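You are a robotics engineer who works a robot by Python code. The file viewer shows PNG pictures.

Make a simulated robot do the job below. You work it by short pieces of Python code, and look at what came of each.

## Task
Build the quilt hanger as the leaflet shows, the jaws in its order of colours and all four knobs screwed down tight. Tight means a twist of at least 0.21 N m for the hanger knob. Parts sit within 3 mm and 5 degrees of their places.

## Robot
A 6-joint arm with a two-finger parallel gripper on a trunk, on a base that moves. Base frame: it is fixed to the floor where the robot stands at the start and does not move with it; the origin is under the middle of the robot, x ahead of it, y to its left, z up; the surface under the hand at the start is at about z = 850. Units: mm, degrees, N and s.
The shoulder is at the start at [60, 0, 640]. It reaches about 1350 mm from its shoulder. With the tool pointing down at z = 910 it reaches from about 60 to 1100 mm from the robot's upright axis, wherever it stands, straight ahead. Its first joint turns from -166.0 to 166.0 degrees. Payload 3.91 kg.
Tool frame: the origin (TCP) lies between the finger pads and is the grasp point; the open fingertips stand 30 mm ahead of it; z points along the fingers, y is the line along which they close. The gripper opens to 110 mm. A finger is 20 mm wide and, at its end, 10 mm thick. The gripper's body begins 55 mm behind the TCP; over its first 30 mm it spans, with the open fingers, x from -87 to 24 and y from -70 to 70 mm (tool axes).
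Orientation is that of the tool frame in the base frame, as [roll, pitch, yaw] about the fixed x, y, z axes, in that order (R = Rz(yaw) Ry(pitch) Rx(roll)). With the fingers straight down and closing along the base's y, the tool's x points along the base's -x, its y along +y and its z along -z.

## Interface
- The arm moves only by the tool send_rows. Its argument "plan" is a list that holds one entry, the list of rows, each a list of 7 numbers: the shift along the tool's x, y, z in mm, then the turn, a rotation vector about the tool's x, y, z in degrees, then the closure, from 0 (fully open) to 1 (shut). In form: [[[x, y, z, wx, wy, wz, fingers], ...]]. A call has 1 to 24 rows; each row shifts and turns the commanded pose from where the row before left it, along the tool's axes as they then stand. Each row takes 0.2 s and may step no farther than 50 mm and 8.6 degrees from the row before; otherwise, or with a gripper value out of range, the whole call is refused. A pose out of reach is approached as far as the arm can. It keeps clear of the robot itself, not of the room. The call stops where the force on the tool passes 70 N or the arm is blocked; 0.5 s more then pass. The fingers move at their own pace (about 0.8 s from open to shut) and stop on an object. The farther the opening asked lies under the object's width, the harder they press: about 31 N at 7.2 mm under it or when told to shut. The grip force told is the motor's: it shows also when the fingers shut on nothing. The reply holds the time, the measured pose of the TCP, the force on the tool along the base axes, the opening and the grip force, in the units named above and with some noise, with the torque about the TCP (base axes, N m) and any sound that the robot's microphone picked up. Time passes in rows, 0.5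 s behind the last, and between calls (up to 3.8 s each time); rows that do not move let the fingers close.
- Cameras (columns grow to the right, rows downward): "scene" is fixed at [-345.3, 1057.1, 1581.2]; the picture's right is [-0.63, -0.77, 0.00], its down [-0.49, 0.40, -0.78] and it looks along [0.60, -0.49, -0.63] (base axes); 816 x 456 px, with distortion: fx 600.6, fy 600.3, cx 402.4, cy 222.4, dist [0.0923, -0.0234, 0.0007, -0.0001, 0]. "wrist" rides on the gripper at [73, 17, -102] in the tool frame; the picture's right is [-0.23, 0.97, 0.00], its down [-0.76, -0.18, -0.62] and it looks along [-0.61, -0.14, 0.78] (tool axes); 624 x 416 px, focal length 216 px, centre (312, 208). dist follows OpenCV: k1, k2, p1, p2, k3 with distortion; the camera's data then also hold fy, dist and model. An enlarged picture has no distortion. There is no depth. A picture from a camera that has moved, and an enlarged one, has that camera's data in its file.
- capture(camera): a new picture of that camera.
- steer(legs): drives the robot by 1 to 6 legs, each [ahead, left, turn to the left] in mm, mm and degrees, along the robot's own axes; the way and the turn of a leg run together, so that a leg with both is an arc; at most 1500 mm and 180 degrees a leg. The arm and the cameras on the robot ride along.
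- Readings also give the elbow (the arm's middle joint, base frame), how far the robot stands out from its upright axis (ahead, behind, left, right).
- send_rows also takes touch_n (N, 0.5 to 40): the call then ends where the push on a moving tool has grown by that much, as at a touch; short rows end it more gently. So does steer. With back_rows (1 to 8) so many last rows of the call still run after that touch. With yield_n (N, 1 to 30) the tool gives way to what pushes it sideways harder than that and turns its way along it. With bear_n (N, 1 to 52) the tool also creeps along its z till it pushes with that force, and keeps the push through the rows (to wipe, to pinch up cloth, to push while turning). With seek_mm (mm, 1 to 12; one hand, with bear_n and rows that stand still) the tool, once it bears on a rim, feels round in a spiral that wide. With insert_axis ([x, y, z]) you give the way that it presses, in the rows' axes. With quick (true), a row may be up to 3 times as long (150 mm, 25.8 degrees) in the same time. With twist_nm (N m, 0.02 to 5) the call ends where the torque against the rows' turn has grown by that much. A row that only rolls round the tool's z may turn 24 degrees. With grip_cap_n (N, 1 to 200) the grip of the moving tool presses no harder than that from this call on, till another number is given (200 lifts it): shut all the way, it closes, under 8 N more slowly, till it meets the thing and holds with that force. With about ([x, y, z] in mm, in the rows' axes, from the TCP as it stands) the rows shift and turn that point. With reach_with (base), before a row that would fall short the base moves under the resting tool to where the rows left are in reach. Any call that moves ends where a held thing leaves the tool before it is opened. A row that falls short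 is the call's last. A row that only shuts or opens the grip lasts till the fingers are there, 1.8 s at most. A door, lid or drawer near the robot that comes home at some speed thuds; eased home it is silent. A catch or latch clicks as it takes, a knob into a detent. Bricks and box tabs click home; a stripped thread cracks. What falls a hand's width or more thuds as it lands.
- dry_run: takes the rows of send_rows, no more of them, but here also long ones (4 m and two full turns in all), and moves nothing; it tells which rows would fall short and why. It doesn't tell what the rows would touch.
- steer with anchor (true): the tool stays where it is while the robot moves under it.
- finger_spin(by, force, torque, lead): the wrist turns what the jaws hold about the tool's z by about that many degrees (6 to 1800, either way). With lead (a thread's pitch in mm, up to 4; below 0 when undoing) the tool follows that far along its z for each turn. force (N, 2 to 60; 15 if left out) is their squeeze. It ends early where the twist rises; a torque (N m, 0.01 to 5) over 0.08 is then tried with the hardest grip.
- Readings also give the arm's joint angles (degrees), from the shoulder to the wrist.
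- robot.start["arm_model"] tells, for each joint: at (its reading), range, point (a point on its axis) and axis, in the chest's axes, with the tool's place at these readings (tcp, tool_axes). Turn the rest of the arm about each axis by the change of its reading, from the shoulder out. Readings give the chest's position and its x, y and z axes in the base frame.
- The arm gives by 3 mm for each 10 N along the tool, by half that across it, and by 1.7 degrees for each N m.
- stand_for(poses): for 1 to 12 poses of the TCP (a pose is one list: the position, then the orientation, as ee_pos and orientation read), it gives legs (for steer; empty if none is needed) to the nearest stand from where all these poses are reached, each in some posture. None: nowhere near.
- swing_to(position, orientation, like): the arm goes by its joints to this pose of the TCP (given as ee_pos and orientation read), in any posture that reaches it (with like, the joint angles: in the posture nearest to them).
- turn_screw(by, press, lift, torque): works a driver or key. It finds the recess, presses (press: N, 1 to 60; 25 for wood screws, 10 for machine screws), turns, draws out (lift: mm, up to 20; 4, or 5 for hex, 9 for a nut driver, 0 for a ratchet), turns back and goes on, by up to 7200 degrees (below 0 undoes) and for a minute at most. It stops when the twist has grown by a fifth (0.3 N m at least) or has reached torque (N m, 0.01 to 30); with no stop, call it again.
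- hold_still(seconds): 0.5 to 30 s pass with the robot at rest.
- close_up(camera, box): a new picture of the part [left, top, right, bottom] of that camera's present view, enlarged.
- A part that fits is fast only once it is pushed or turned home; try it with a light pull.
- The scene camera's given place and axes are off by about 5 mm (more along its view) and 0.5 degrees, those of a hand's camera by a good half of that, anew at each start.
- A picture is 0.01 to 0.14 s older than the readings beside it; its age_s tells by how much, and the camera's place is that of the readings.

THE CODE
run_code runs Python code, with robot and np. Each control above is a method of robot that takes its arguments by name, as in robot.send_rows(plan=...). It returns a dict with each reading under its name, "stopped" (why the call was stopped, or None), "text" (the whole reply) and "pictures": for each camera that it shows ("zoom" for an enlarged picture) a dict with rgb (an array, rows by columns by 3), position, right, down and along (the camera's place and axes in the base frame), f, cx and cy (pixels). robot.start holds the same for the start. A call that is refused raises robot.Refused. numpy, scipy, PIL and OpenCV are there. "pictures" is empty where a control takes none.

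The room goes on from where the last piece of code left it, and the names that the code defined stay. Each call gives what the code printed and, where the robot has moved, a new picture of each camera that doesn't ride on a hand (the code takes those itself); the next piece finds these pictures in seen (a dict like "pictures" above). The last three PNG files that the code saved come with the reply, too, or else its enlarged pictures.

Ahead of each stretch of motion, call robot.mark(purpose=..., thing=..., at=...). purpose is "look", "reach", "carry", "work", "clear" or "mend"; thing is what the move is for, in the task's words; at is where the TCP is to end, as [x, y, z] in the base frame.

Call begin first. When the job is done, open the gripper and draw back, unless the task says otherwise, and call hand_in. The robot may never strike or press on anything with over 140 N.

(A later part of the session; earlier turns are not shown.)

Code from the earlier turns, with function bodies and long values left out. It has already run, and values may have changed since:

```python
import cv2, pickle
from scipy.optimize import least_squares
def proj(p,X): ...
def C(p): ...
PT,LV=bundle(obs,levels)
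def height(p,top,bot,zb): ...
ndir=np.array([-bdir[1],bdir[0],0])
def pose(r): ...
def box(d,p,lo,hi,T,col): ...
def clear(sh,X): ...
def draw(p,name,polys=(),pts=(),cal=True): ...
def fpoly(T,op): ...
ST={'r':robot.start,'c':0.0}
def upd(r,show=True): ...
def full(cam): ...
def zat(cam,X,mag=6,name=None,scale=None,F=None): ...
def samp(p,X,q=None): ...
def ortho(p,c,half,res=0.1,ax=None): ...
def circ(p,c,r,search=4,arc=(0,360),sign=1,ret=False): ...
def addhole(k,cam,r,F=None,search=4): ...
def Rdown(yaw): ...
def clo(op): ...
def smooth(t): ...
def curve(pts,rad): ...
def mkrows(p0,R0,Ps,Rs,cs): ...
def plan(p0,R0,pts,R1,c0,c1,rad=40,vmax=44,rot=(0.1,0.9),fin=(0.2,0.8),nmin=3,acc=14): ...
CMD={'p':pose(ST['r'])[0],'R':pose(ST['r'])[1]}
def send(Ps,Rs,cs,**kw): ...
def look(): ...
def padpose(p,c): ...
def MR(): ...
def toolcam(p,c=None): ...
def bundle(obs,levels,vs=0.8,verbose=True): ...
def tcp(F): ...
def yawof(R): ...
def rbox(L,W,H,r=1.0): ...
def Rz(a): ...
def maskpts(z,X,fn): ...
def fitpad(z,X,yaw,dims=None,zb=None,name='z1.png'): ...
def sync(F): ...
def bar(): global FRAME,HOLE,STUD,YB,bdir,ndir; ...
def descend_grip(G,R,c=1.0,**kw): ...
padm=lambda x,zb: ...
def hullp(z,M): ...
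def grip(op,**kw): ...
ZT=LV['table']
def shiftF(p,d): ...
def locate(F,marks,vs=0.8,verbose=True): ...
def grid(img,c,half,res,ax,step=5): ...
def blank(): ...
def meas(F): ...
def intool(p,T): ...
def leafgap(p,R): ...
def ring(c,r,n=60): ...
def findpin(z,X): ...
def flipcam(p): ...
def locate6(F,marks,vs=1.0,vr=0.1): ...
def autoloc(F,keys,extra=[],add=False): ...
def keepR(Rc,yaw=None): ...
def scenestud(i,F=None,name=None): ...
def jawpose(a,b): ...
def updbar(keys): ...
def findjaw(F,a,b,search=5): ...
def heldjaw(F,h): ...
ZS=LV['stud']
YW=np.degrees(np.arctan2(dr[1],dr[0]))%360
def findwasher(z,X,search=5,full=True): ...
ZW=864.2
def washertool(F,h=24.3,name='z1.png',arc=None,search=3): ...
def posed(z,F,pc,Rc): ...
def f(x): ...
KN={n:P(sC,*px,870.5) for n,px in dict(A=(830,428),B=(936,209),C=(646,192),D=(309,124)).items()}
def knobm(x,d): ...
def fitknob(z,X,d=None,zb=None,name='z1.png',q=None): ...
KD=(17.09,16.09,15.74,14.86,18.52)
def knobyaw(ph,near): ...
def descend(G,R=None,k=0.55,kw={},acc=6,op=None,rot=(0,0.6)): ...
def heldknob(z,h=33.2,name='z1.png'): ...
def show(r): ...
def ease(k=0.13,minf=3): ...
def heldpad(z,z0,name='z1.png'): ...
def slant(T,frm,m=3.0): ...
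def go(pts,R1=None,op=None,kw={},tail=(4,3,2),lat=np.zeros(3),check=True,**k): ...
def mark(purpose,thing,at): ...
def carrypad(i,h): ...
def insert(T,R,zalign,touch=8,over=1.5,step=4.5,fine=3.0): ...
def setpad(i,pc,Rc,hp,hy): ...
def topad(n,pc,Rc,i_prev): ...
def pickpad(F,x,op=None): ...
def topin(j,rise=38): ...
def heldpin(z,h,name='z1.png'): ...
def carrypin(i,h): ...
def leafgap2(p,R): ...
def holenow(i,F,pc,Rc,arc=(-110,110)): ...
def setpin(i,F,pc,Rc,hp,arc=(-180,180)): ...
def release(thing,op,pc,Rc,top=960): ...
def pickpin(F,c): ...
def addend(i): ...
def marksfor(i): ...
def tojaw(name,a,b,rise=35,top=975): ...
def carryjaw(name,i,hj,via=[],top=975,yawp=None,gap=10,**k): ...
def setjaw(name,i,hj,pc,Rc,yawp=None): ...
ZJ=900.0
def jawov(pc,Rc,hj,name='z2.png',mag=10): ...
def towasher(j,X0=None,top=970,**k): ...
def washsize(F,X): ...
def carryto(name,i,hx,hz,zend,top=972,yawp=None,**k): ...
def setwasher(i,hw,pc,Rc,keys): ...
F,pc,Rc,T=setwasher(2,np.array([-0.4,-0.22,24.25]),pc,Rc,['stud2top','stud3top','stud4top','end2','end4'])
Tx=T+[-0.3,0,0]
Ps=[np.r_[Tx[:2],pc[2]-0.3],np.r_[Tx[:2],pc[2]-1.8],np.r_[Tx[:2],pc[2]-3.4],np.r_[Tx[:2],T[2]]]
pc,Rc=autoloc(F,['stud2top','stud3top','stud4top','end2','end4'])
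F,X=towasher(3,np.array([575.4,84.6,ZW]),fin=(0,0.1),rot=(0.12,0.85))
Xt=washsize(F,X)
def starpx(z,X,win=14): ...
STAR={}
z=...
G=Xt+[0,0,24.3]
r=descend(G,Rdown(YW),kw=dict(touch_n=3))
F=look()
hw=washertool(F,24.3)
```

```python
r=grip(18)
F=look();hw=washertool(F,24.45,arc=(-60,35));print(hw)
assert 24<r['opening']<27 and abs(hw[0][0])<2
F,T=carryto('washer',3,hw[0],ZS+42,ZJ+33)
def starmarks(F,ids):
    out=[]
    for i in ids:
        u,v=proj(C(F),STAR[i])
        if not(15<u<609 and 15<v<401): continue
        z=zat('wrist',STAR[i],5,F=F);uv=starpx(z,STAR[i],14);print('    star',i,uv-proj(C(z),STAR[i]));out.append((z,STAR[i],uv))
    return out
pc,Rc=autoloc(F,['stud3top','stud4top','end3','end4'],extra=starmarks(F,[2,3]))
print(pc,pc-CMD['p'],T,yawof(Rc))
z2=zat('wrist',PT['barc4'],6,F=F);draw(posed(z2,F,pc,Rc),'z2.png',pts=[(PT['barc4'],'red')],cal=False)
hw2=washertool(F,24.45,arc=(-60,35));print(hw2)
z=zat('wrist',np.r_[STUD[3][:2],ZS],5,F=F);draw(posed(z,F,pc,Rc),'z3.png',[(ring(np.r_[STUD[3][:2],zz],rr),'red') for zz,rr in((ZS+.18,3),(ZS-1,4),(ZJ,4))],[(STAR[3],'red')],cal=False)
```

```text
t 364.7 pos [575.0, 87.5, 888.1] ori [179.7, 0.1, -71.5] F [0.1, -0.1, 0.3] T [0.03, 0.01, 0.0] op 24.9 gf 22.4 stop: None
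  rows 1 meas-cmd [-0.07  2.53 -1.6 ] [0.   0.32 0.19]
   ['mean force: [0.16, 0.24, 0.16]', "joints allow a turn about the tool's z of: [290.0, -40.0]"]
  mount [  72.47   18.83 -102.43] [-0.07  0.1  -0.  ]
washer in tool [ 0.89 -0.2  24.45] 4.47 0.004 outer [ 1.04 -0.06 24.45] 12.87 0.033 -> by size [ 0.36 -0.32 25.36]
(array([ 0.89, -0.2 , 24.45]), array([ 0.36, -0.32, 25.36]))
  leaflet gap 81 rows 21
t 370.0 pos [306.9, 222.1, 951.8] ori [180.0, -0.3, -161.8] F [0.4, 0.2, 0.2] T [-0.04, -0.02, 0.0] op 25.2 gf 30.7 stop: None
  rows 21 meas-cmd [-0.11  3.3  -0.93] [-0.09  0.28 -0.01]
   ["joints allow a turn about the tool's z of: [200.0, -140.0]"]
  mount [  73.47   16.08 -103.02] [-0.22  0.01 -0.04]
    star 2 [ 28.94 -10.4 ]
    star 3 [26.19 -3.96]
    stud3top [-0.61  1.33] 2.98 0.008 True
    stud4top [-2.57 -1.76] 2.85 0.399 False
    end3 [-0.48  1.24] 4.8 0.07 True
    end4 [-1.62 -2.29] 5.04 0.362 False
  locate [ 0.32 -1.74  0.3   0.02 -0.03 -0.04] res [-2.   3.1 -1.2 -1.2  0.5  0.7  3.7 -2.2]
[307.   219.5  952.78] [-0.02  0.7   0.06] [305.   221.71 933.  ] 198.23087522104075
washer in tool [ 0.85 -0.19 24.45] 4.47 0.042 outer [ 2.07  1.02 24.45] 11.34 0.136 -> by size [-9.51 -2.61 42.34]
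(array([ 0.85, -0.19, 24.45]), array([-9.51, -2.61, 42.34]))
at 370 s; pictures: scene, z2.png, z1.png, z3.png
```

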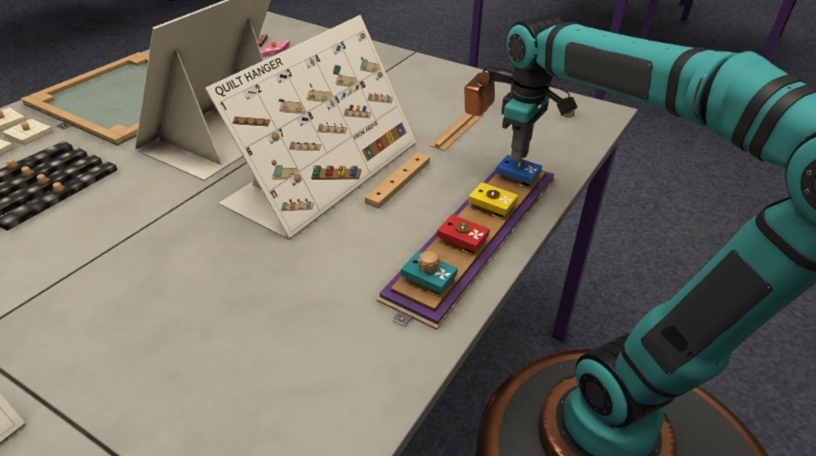

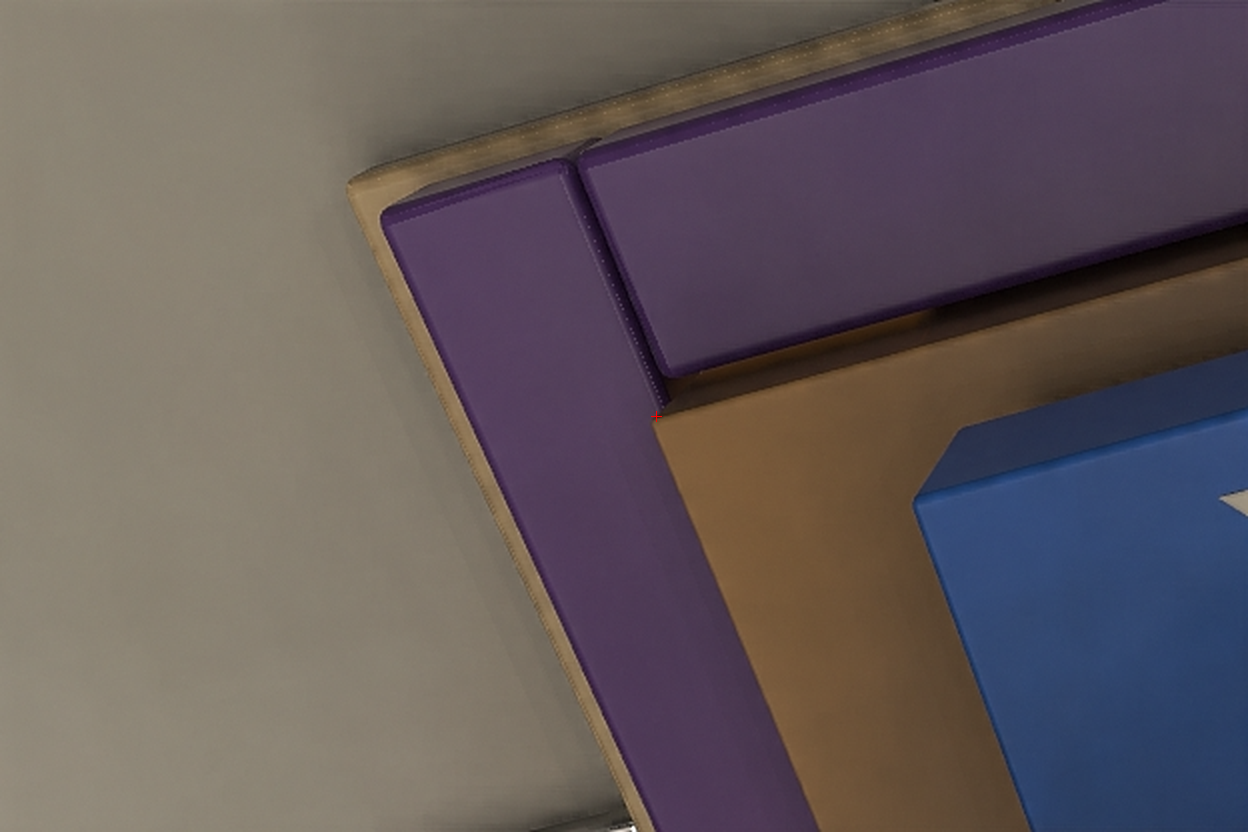

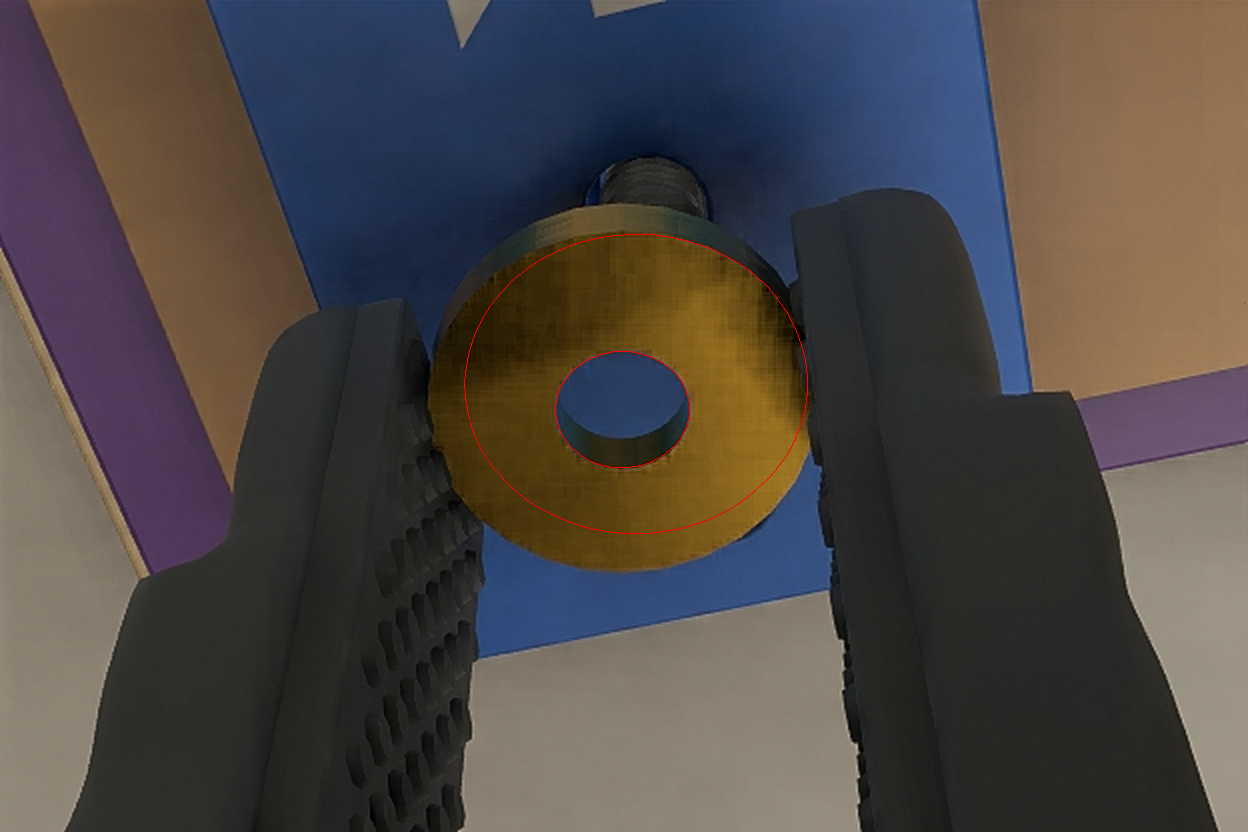

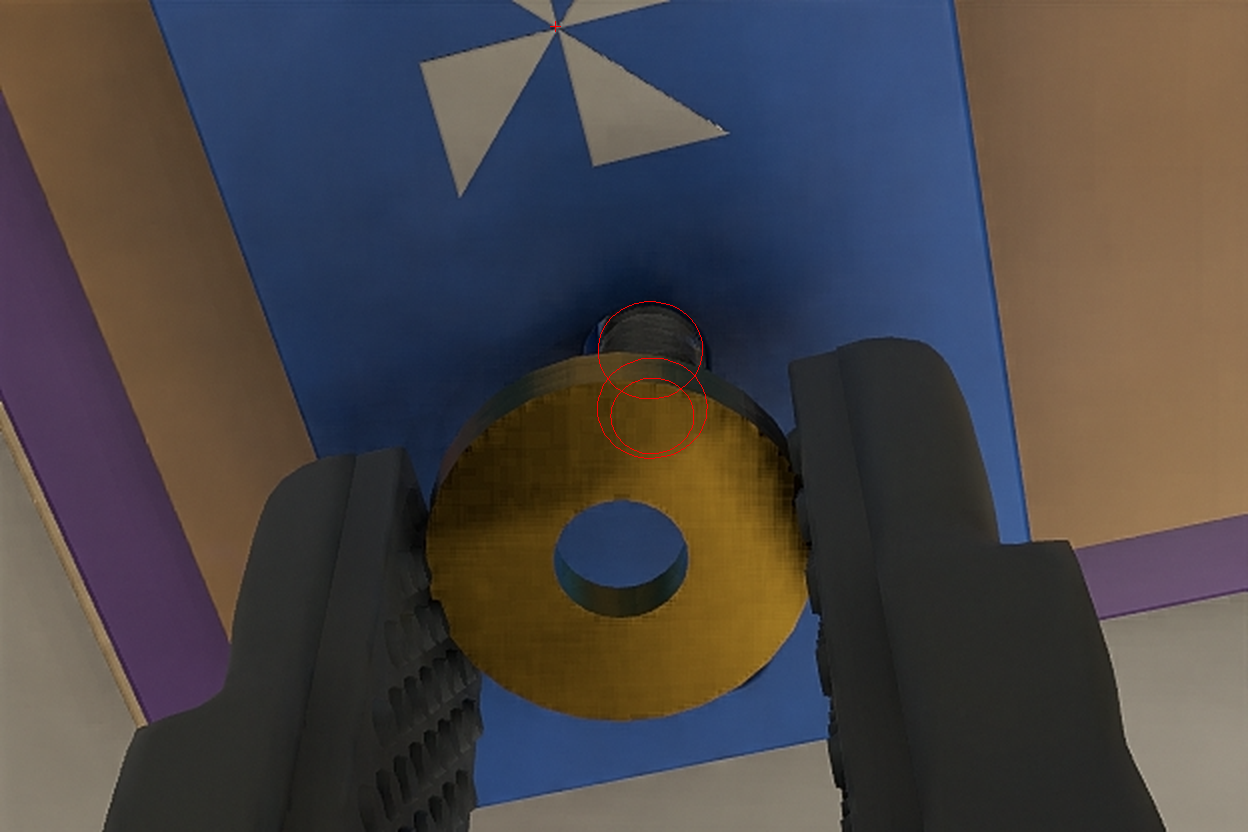

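```python
F,pc,Rc,T=setwasher(3,np.array([0.86,-0.2,24.45]),pc+[0.15,0.05,0],Rc,['stud3top','stud4top','end3','end4'])
```

```text
t 372.2 pos [305.3, 222.9, 931.9] ori [180.0, -0.3, -161.8] F [-0.2, -0.2, 0.4] T [0.02, -0.01, 0.02] op 25.2 gf 30.9 stop: None
  rows 8 meas-cmd [ 0.17  1.19 -1.3 ] [-0.07 -0.04 -0.01]
   ["joints allow a turn about the tool's z of: [200.0, -140.0]"]
[305.13 221.71 933.2 ]
  mount [  73.69   17.   -102.72] [-0.17 -0.06 -0.04]
    stud3top [-0.76  0.51] 2.96 0.004 True
    stud4top [-0.73  1.64] 2.96 0.02 True
    end3 [-0.78  0.43] 4.78 0.076 True
    end4 [-0.63  1.37] 4.84 0.043 True
  locate [ 0.42 -1.79  0.67  0.15  0.05 -0.04] res [-0.7  1.7 -3.2  0.4  2.4 -0.6  1.1 -1.8]
[305.01 221.24 932.96] [-0.12 -0.47 -0.24] None
at 372 s; pictures: scene, z1.png, z2.png
```

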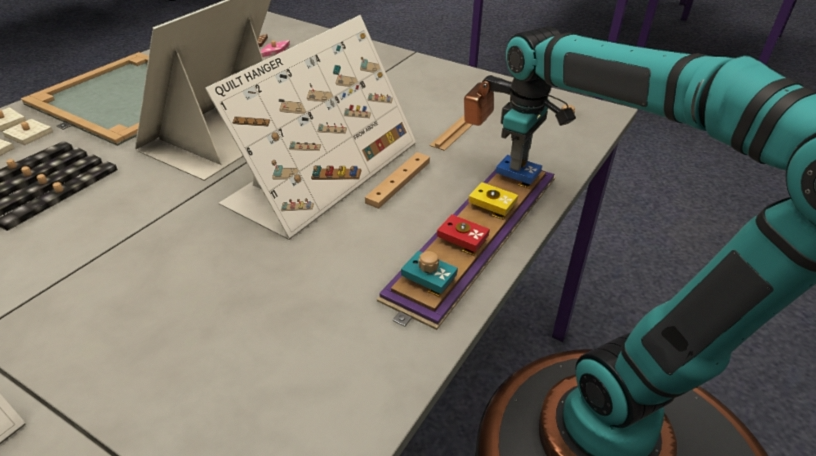

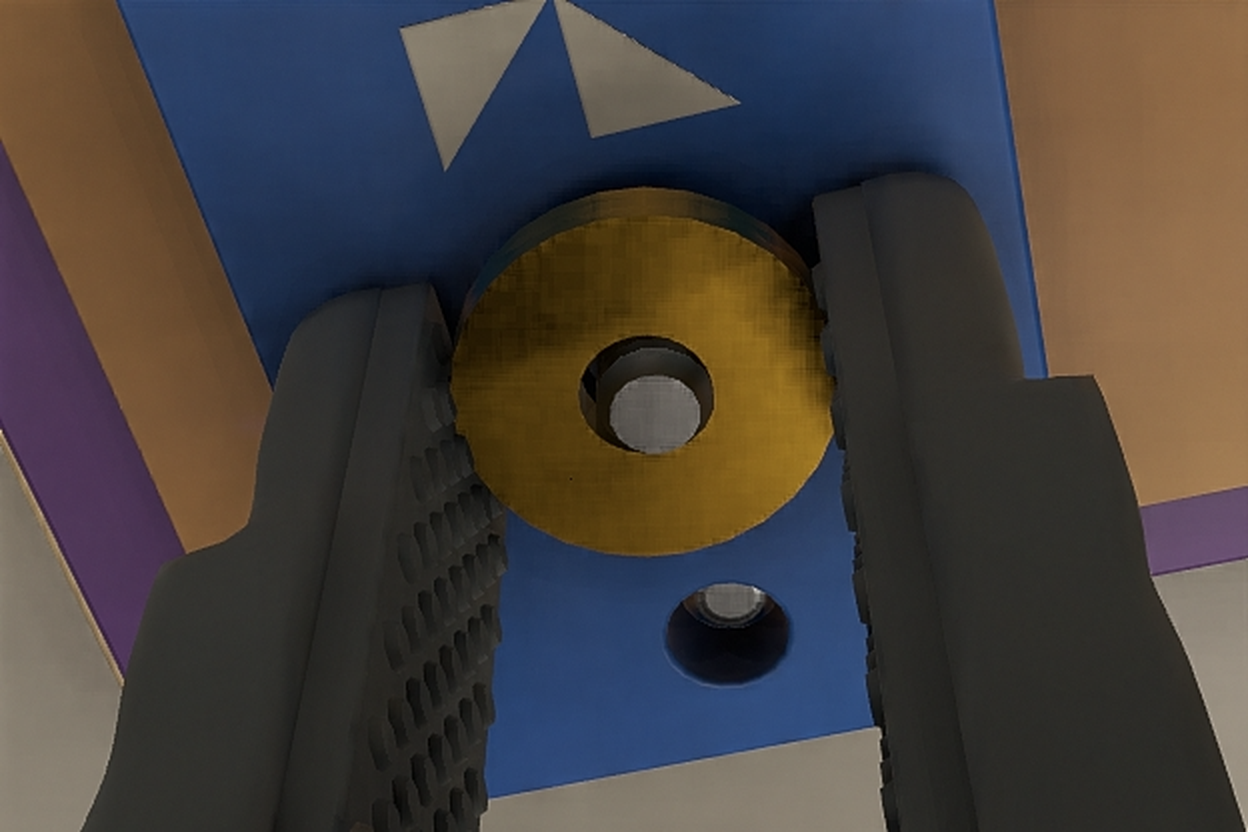

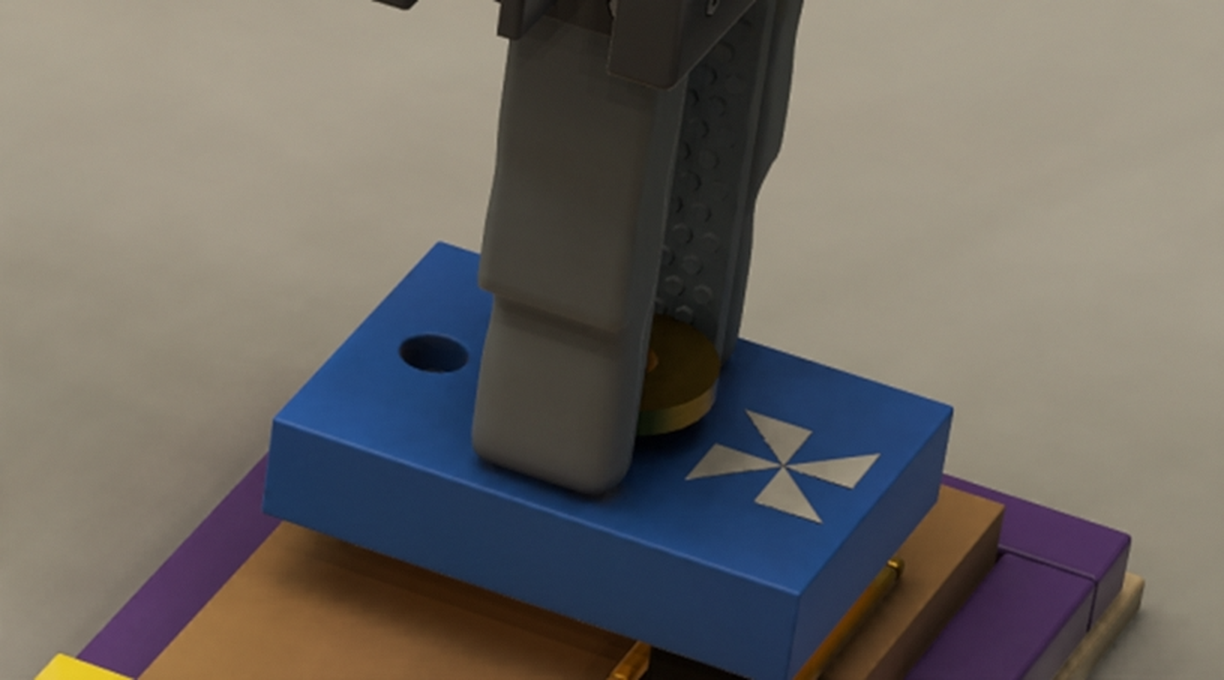

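```python
release('washer',50,pc,Rc)
F=look();zat('wrist',STUD[3]*[1,1,0]+[0,0,ZS],5,'z3.png',F=F)
print(KD)
for k in 'BCD': print(k,proj(C(F),KN[k]),proj(C(full('scene')),KN[k]))
z=zat('wrist',KN['B'],6,F=F);kb=fitknob(z,KN['B'],KD,name='z1.png')
zat('scene',KN['C'],5,'z2.png')
```

```text
t 372.8 pos [304.9, 223.1, 932.0] ori [180.0, -0.3, -161.8] F [0.2, -0.3, 0.1] T [0.0, -0.01, -0.02] op 49.9 gf 0.0 stop: None
  rows 1 meas-cmd [-0.11  1.86 -0.96] [-0.17 -0.03 -0.04]
   ['mean force: [-0.08, -0.28, -0.08]', "joints allow a turn about the tool's z of: [200.0, -140.0]"]
  mount [  73.63   16.87 -102.72] [-0.17 -0.01 -0.05]
(17.09, 16.09, 15.74, 14.86, 18.52)
B [  7.58 241.42] [568.02 106.86]
C [101.84 279.82] [529.   104.88]
D [169.11 318.51] [484.01  96.04]
knob [ 435.53 -102.11   41.93] rms 21.4
at 373 s; pictures: scene, z3.png, z1.png, z2.png
```

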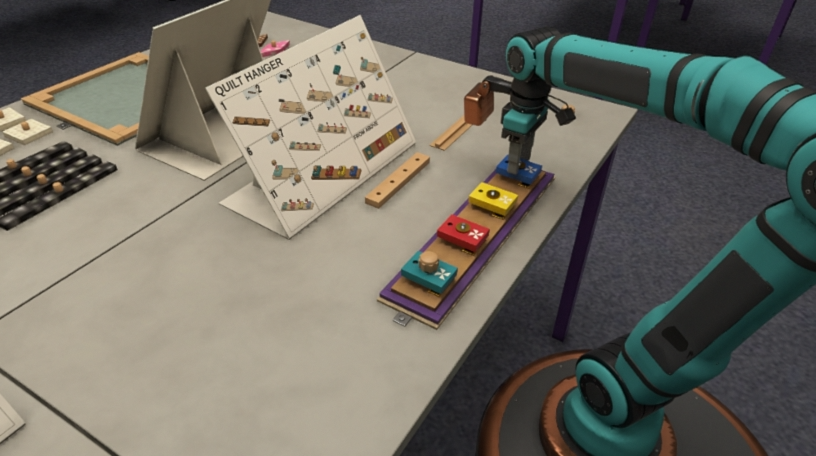

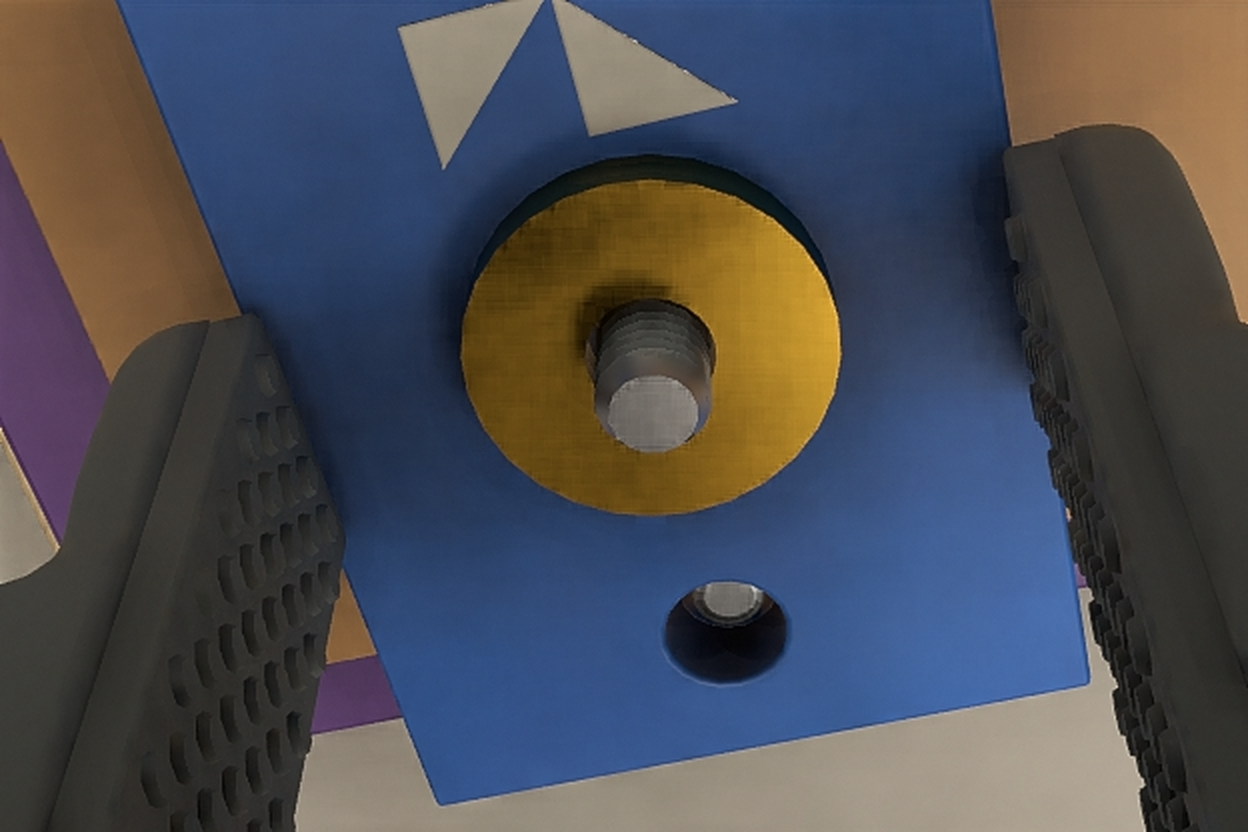

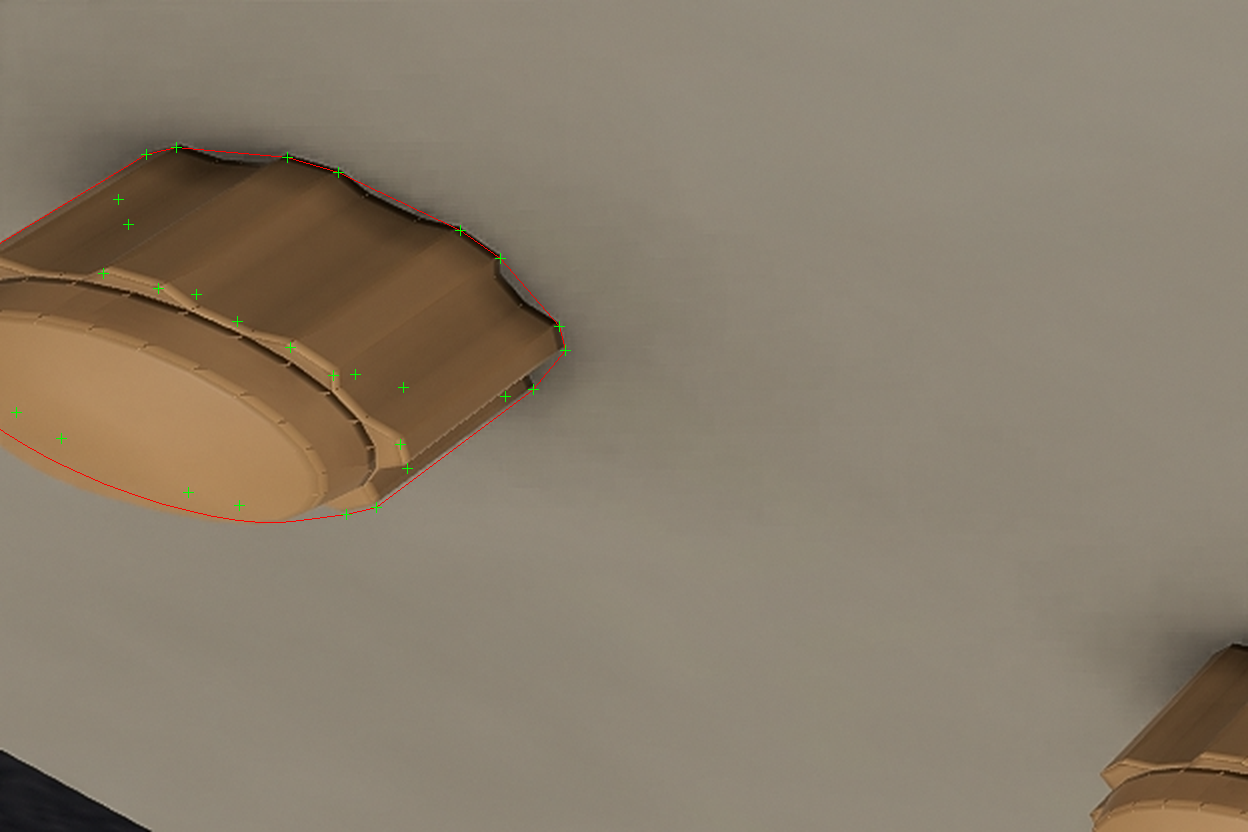

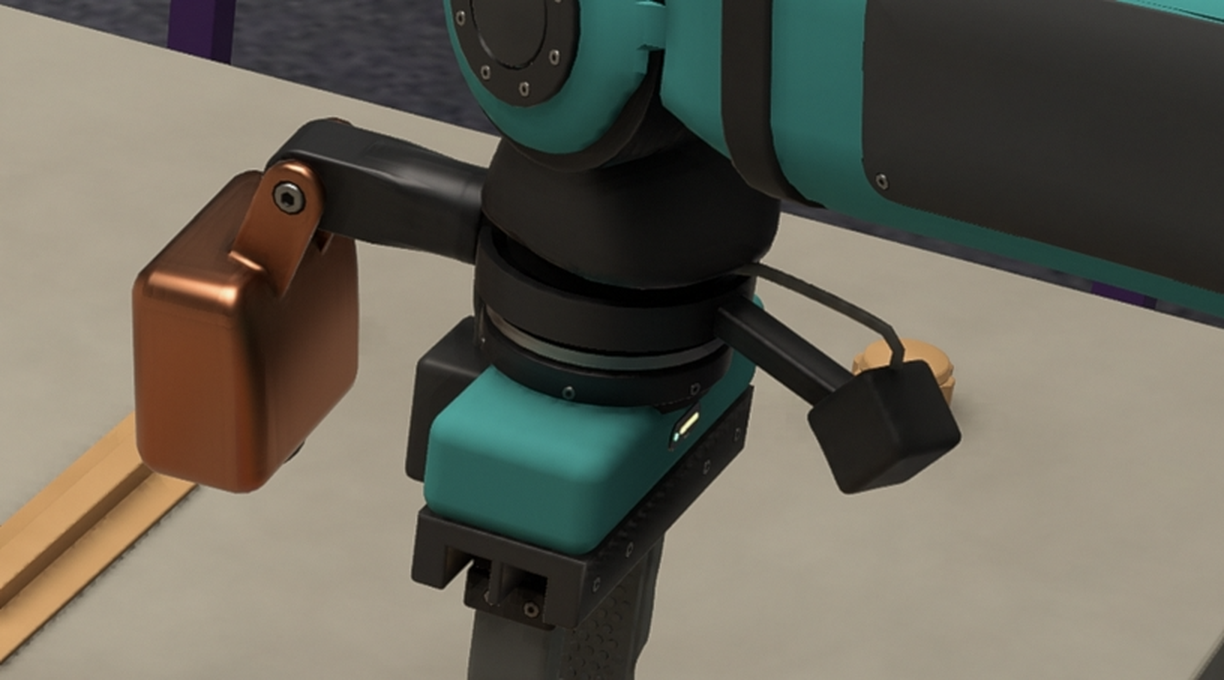

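```python
def toknob(X0,yawk,top=972,op=52,**k):
    p=CMD['p'];H=np.r_[X0[:2],ZT+68]
    mark('reach','knob',np.r_[X0[:2],ZT+34.5])
    go([np.r_[p[:2],top],np.r_[X0[:2],top],H],Rdown(yawk),op=op,rad=[(25,40),(55,50)],**{'fin':(0.2,0.6),'rot':(0.15,0.85),'acc':13,**k})
    F=look();print(tcp(F)[0]-CMD['p'])
    z=zat('wrist',np.r_[X0[:2],ZT+10],4,F=F);kk=fitknob(z,np.r_[X0[:2],ZT+19],KD,name='z1.png');return F,kk
yk=knobyaw(kb[2],YB+8);print(yk)
F,kk=toknob(kb[:2],yk,op=50)
updbar(['stud2top','stud3top','stud4top'])
zat('scene',np.r_[STUD[2][:2],ZJ],4,'z2.png')
```

```text
221.925679837391
  leaflet gap 188 rows 16
t 377.4 pos [435.3, -99.2, 918.3] ori [-179.8, -0.1, -138.2] F [0.0, 0.2, 0.4] T [0.02, 0.02, -0.02] op 49.9 gf 0.0 stop: None
  rows 16 meas-cmd [-0.23  2.91  1.72] [-0.22 -0.06 -0.13]
   ["joints allow a turn about the tool's z of: [250.0, -90.0]"]
  mount [  74.04   17.26 -101.73] [-0.08  0.02  0.01]
[-1.17  2.26  1.1 ]
knob [ 435.18 -102.97   41.99] rms 1.39
    stud2top [-0.03  0.03] 2.99 0.02 True
    stud3top [ 0.3  -0.15] 3.28 0.141 False
    stud4top [-0.    0.08] 2.98 0.039 True
  bar [-0.04  0.06  0.01] [-0.01  0.02  0.01 -0.02]
at 377 s; pictures: scene, z1.png, z2.png
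```

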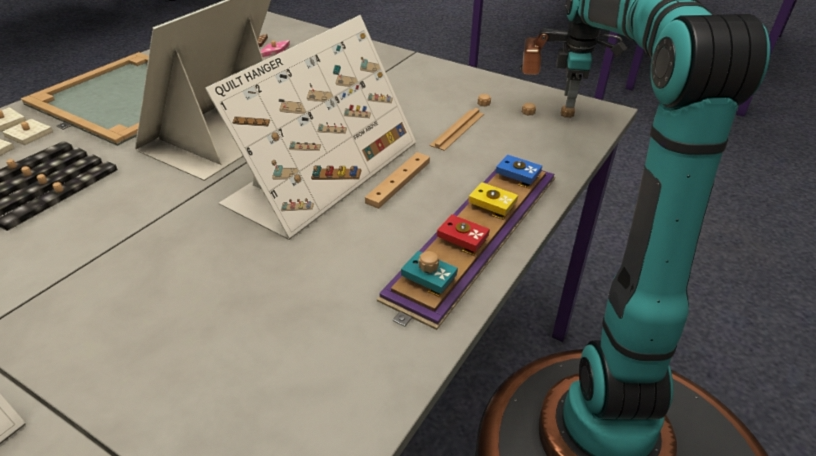

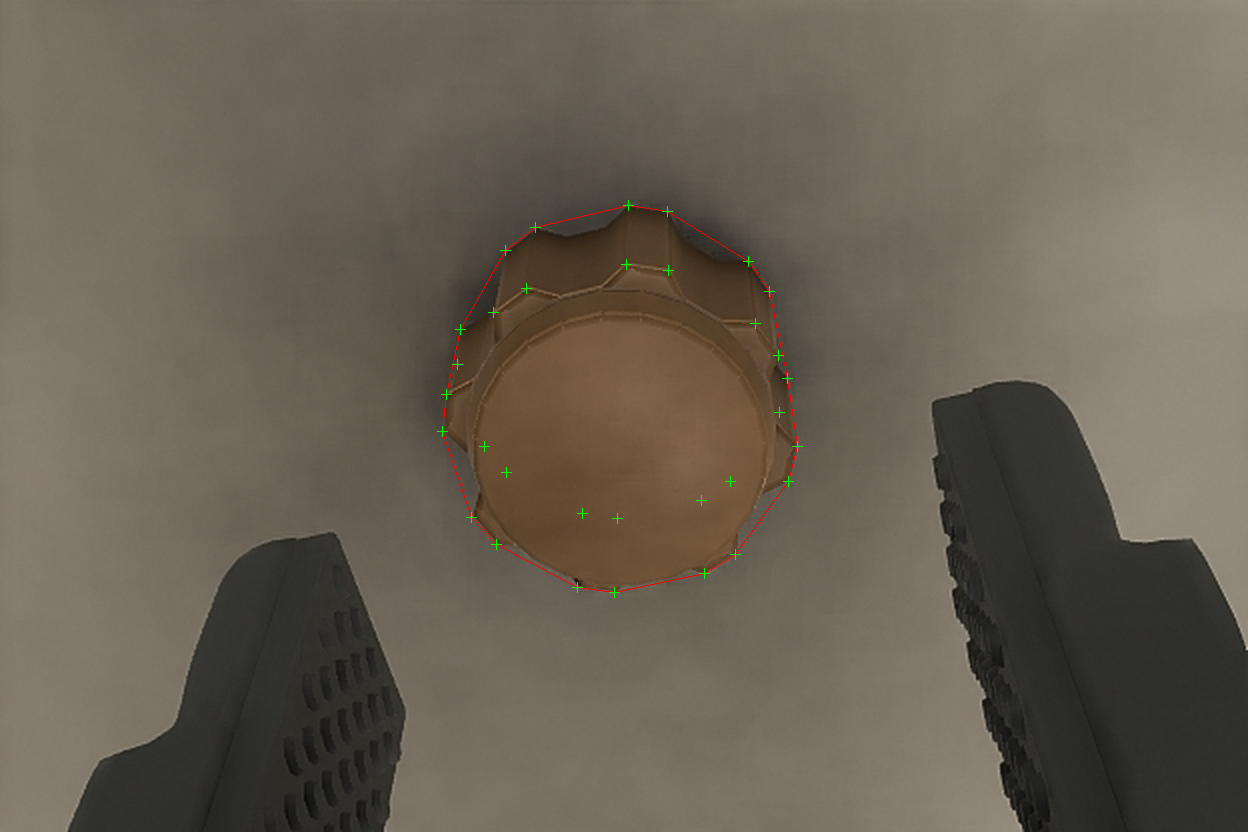

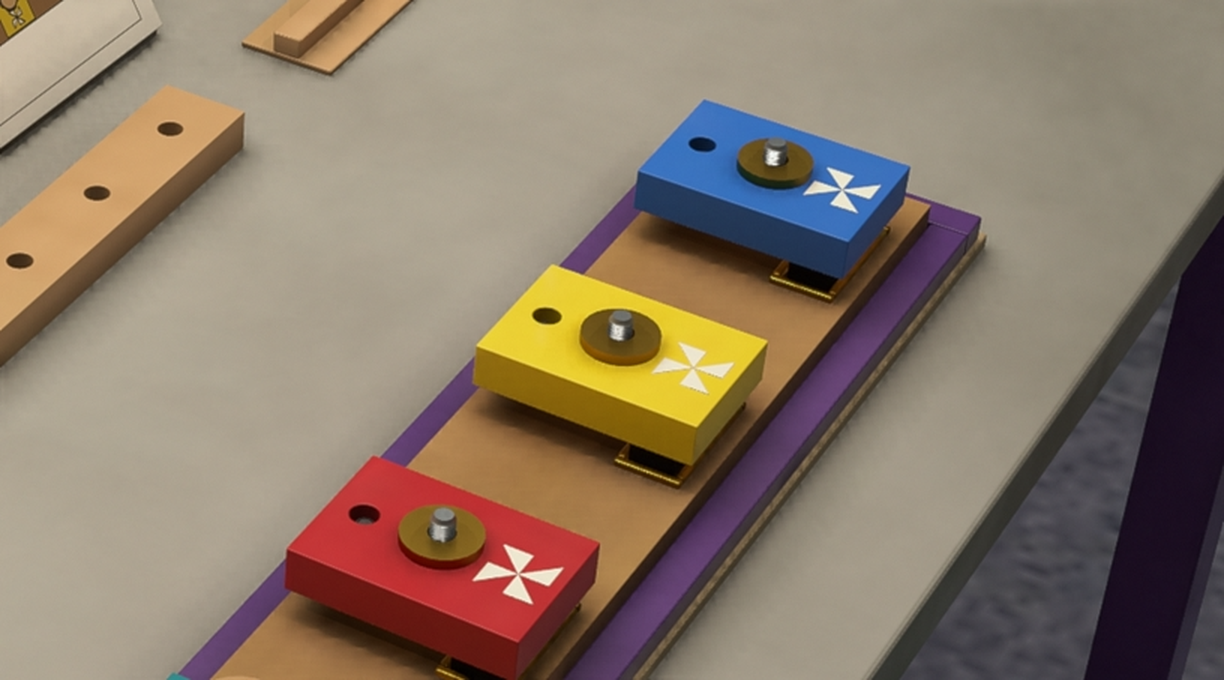

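```python
KS={}
for k in 'CD':
    z=zat('scene',KN[k]*[1,1,0]+[3,-2,ZT+10],12);KS[k]=fitknob(z,np.r_[KN[k][:2]+[3,-2],ZT+12],KD,name='z2.png' if k=='C' else 'z3.png')
sync(F);G=np.r_[kk[:2],ZT+34.8]
mark('reach','knob',G)
r=descend(G,Rdown(knobyaw(kk[2],yk)),kw=dict(touch_n=3))
F=look();print(meas(F)[0]-G)
z=zat('wrist',np.r_[kk[:2],ZT+10],4,F=F);k2=fitknob(z,np.r_[kk[:2],ZT+19],KD,name='z1.png');p,R=tcp(F);print(R.T@(np.r_[k2[:2],ZT]-p))
```

```text
knob [502.73 -39.1    9.52] rms 1.91
knob [606.53  13.54  33.5 ] rms 1.91
t 379.4 pos [435.5, -102.7, 883.1] ori [180.0, 0.1, -137.9] F [-0.9, -0.3, 0.2] T [0.02, -0.02, 0.02] op 49.9 gf 0.0 stop: None
  rows 5 meas-cmd [ 0.32  0.27 -0.28] [ 0.07 -0.07  0.11]
   ["joints allow a turn about the tool's z of: [250.0, -90.0]"]
  mount [  73.86   16.5  -103.03] [-0.12 -0.06  0.02]
[ 0.15 -0.36  0.21]
knob [ 434.8  -103.67   42.11] rms 2.02
[ 0.4   0.32 35.27]
at 379 s; pictures: scene, z2.png, z3.png, z1.png
```

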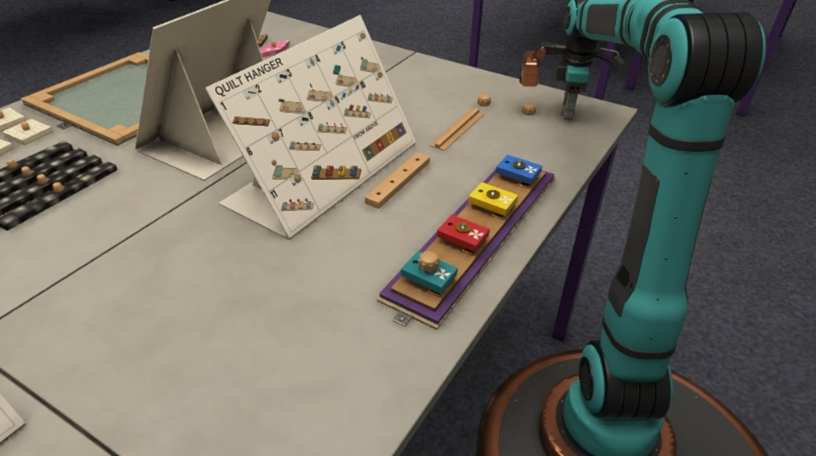

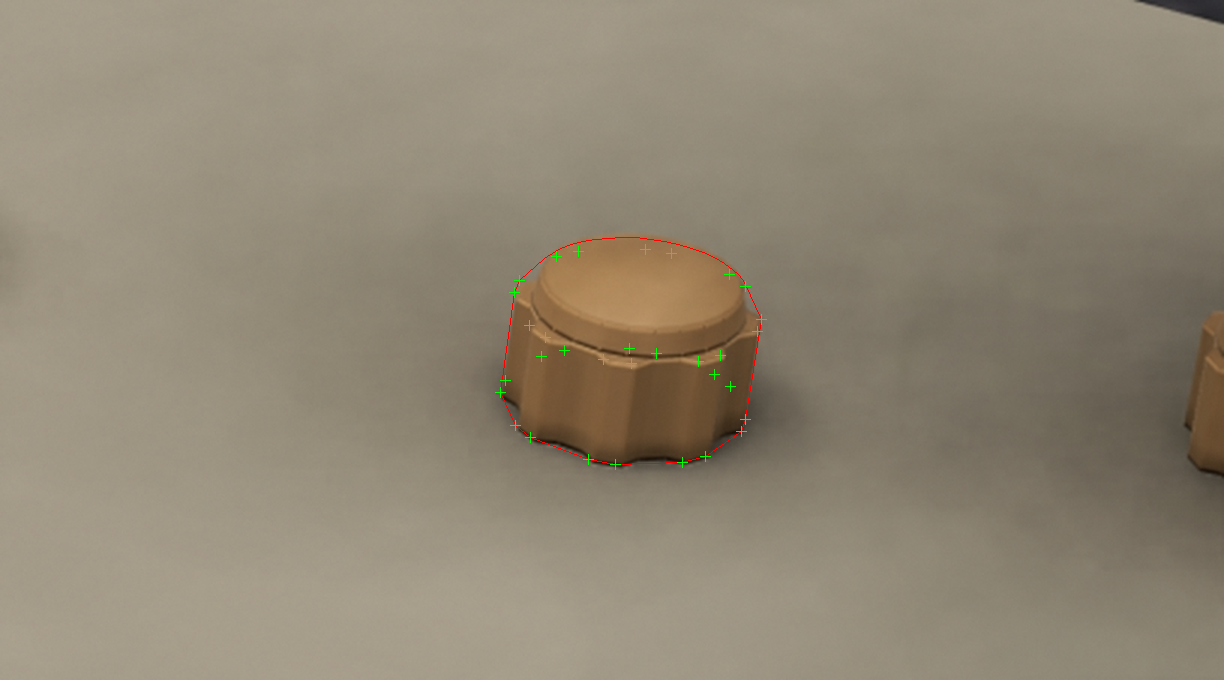

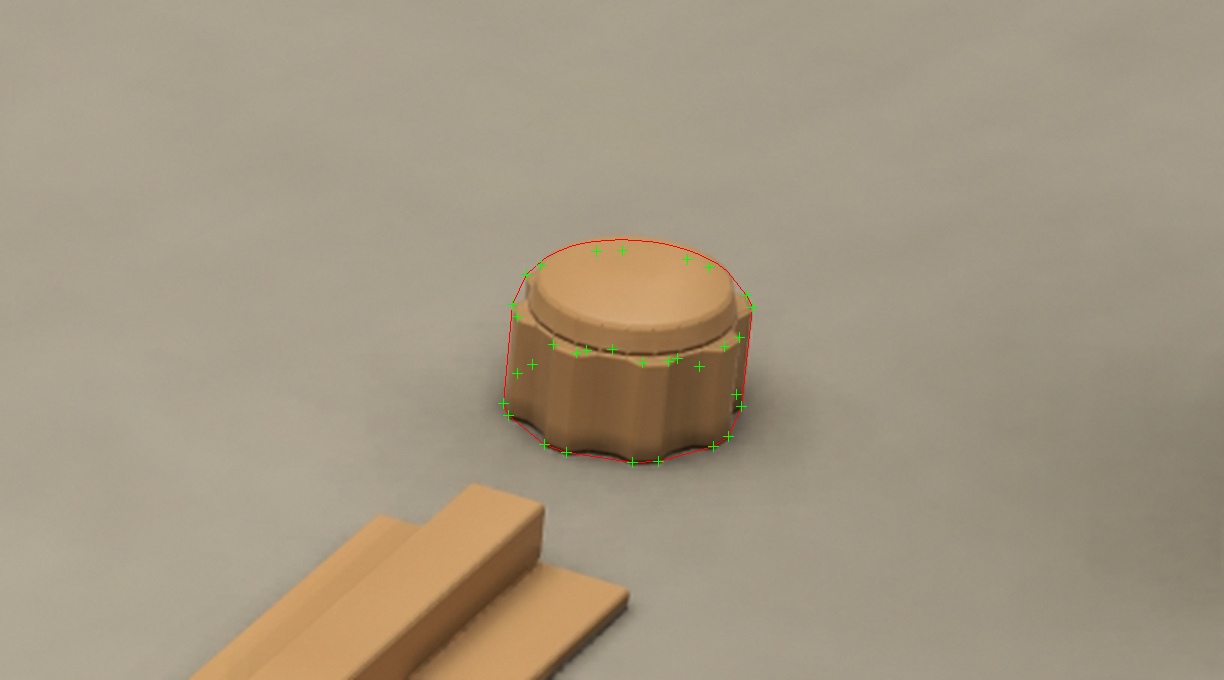

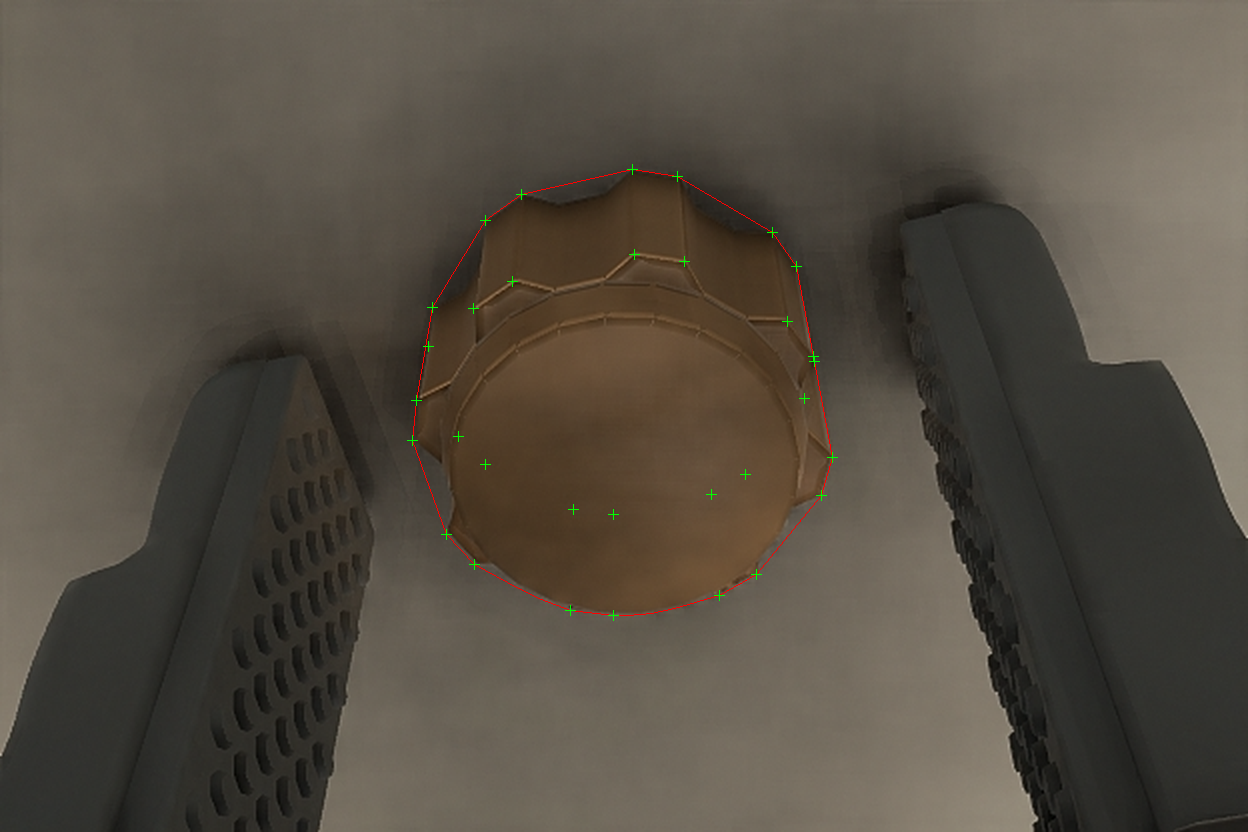

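```python
r=grip(22)
F=look();hh=0.5*(meas(F)[0][2]-ZT+35.0);p,R=tcp(F)
z=zat('wrist',p+R@[0,0,25],4,F=F);hk=heldknob(z,hh);print(hk)
assert 30<r['opening']<33
F,T=carryto('knob',1,hk,ZS+hh+11,ZS+hh-2.6,top=978,rot=(0.15,0.8))
pc,Rc=autoloc(F,['stud3top','stud4top','end1','end3'],extra=starmarks(F,[1,2]))
print(pc,pc-CMD['p'],T,yawof(Rc))
p,R=tcp(F);z=zat('wrist',p+R@[0,0,25],4,F=F);hk2=heldknob(z,hh);print(hk2)
```

```text
t 380.0 pos [433.8, -102.6, 882.4] ori [179.9, 0.1, -137.9] F [0.8, -0.5, 0.1] T [0.03, 0.01, 0.02] op 31.5 gf 30.0 stop: None
  rows 1 meas-cmd [-1.38  0.37 -0.98] [ 0.14 -0.01  0.11]
   ['mean force: [0.0, -0.43, 0.06]', "joints allow a turn about the tool's z of: [250.0, -90.0]"]
  mount [  72.91   15.95 -103.3 ] [-0.1  -0.06  0.03]
held knob (np.float64(87.24023586808778), np.float64(0.3499999999999899), np.float64(0.0))
[ 0.35 -0.25 34.74]
  leaflet gap 194 rows 22
t 385.0 pos [233.4, 450.1, 956.9] ori [180.0, -0.1, -161.5] F [0.6, 0.4, -0.5] T [0.02, 0.01, 0.03] op 31.5 gf 30.1 stop: None
  rows 22 meas-cmd [0.64 1.09 0.43] [-0.03  0.09  0.29]
   ["joints allow a turn about the tool's z of: [160.0, -180.0]"]
  mount [  73.91   16.34 -103.07] [-0.24 -0.18  0.17]
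    star 1 [10.59  7.69]
    star 2 [12.85  5.85]
    stud3top [0.52 0.66] 2.98 0.006 True
    stud4top [0.52 0.71] 2.97 0.037 True
    end1 [0.66 0.84] 4.84 0.074 True
    end3 [0.74 0.49] 4.85 0.041 True
  locate [-0.34 -0.64  0.04 -0.04  0.07  0.01] res [-0.8  1.4 -0.9  1.   0.4  0.1 -0.6 -0.4  0.3 -0.5  1.9 -1.5]
[232.48 448.54 957.76] [-0.28 -0.47  1.29] [229.36 449.97 942.87] 198.38009122186318
held knob (np.float64(73.21745899710125), np.float64(0.14999999999999059), np.float64(0.0))
[ 0.15 -0.25 34.74]
at 385 s; pictures: scene, z1.png
```

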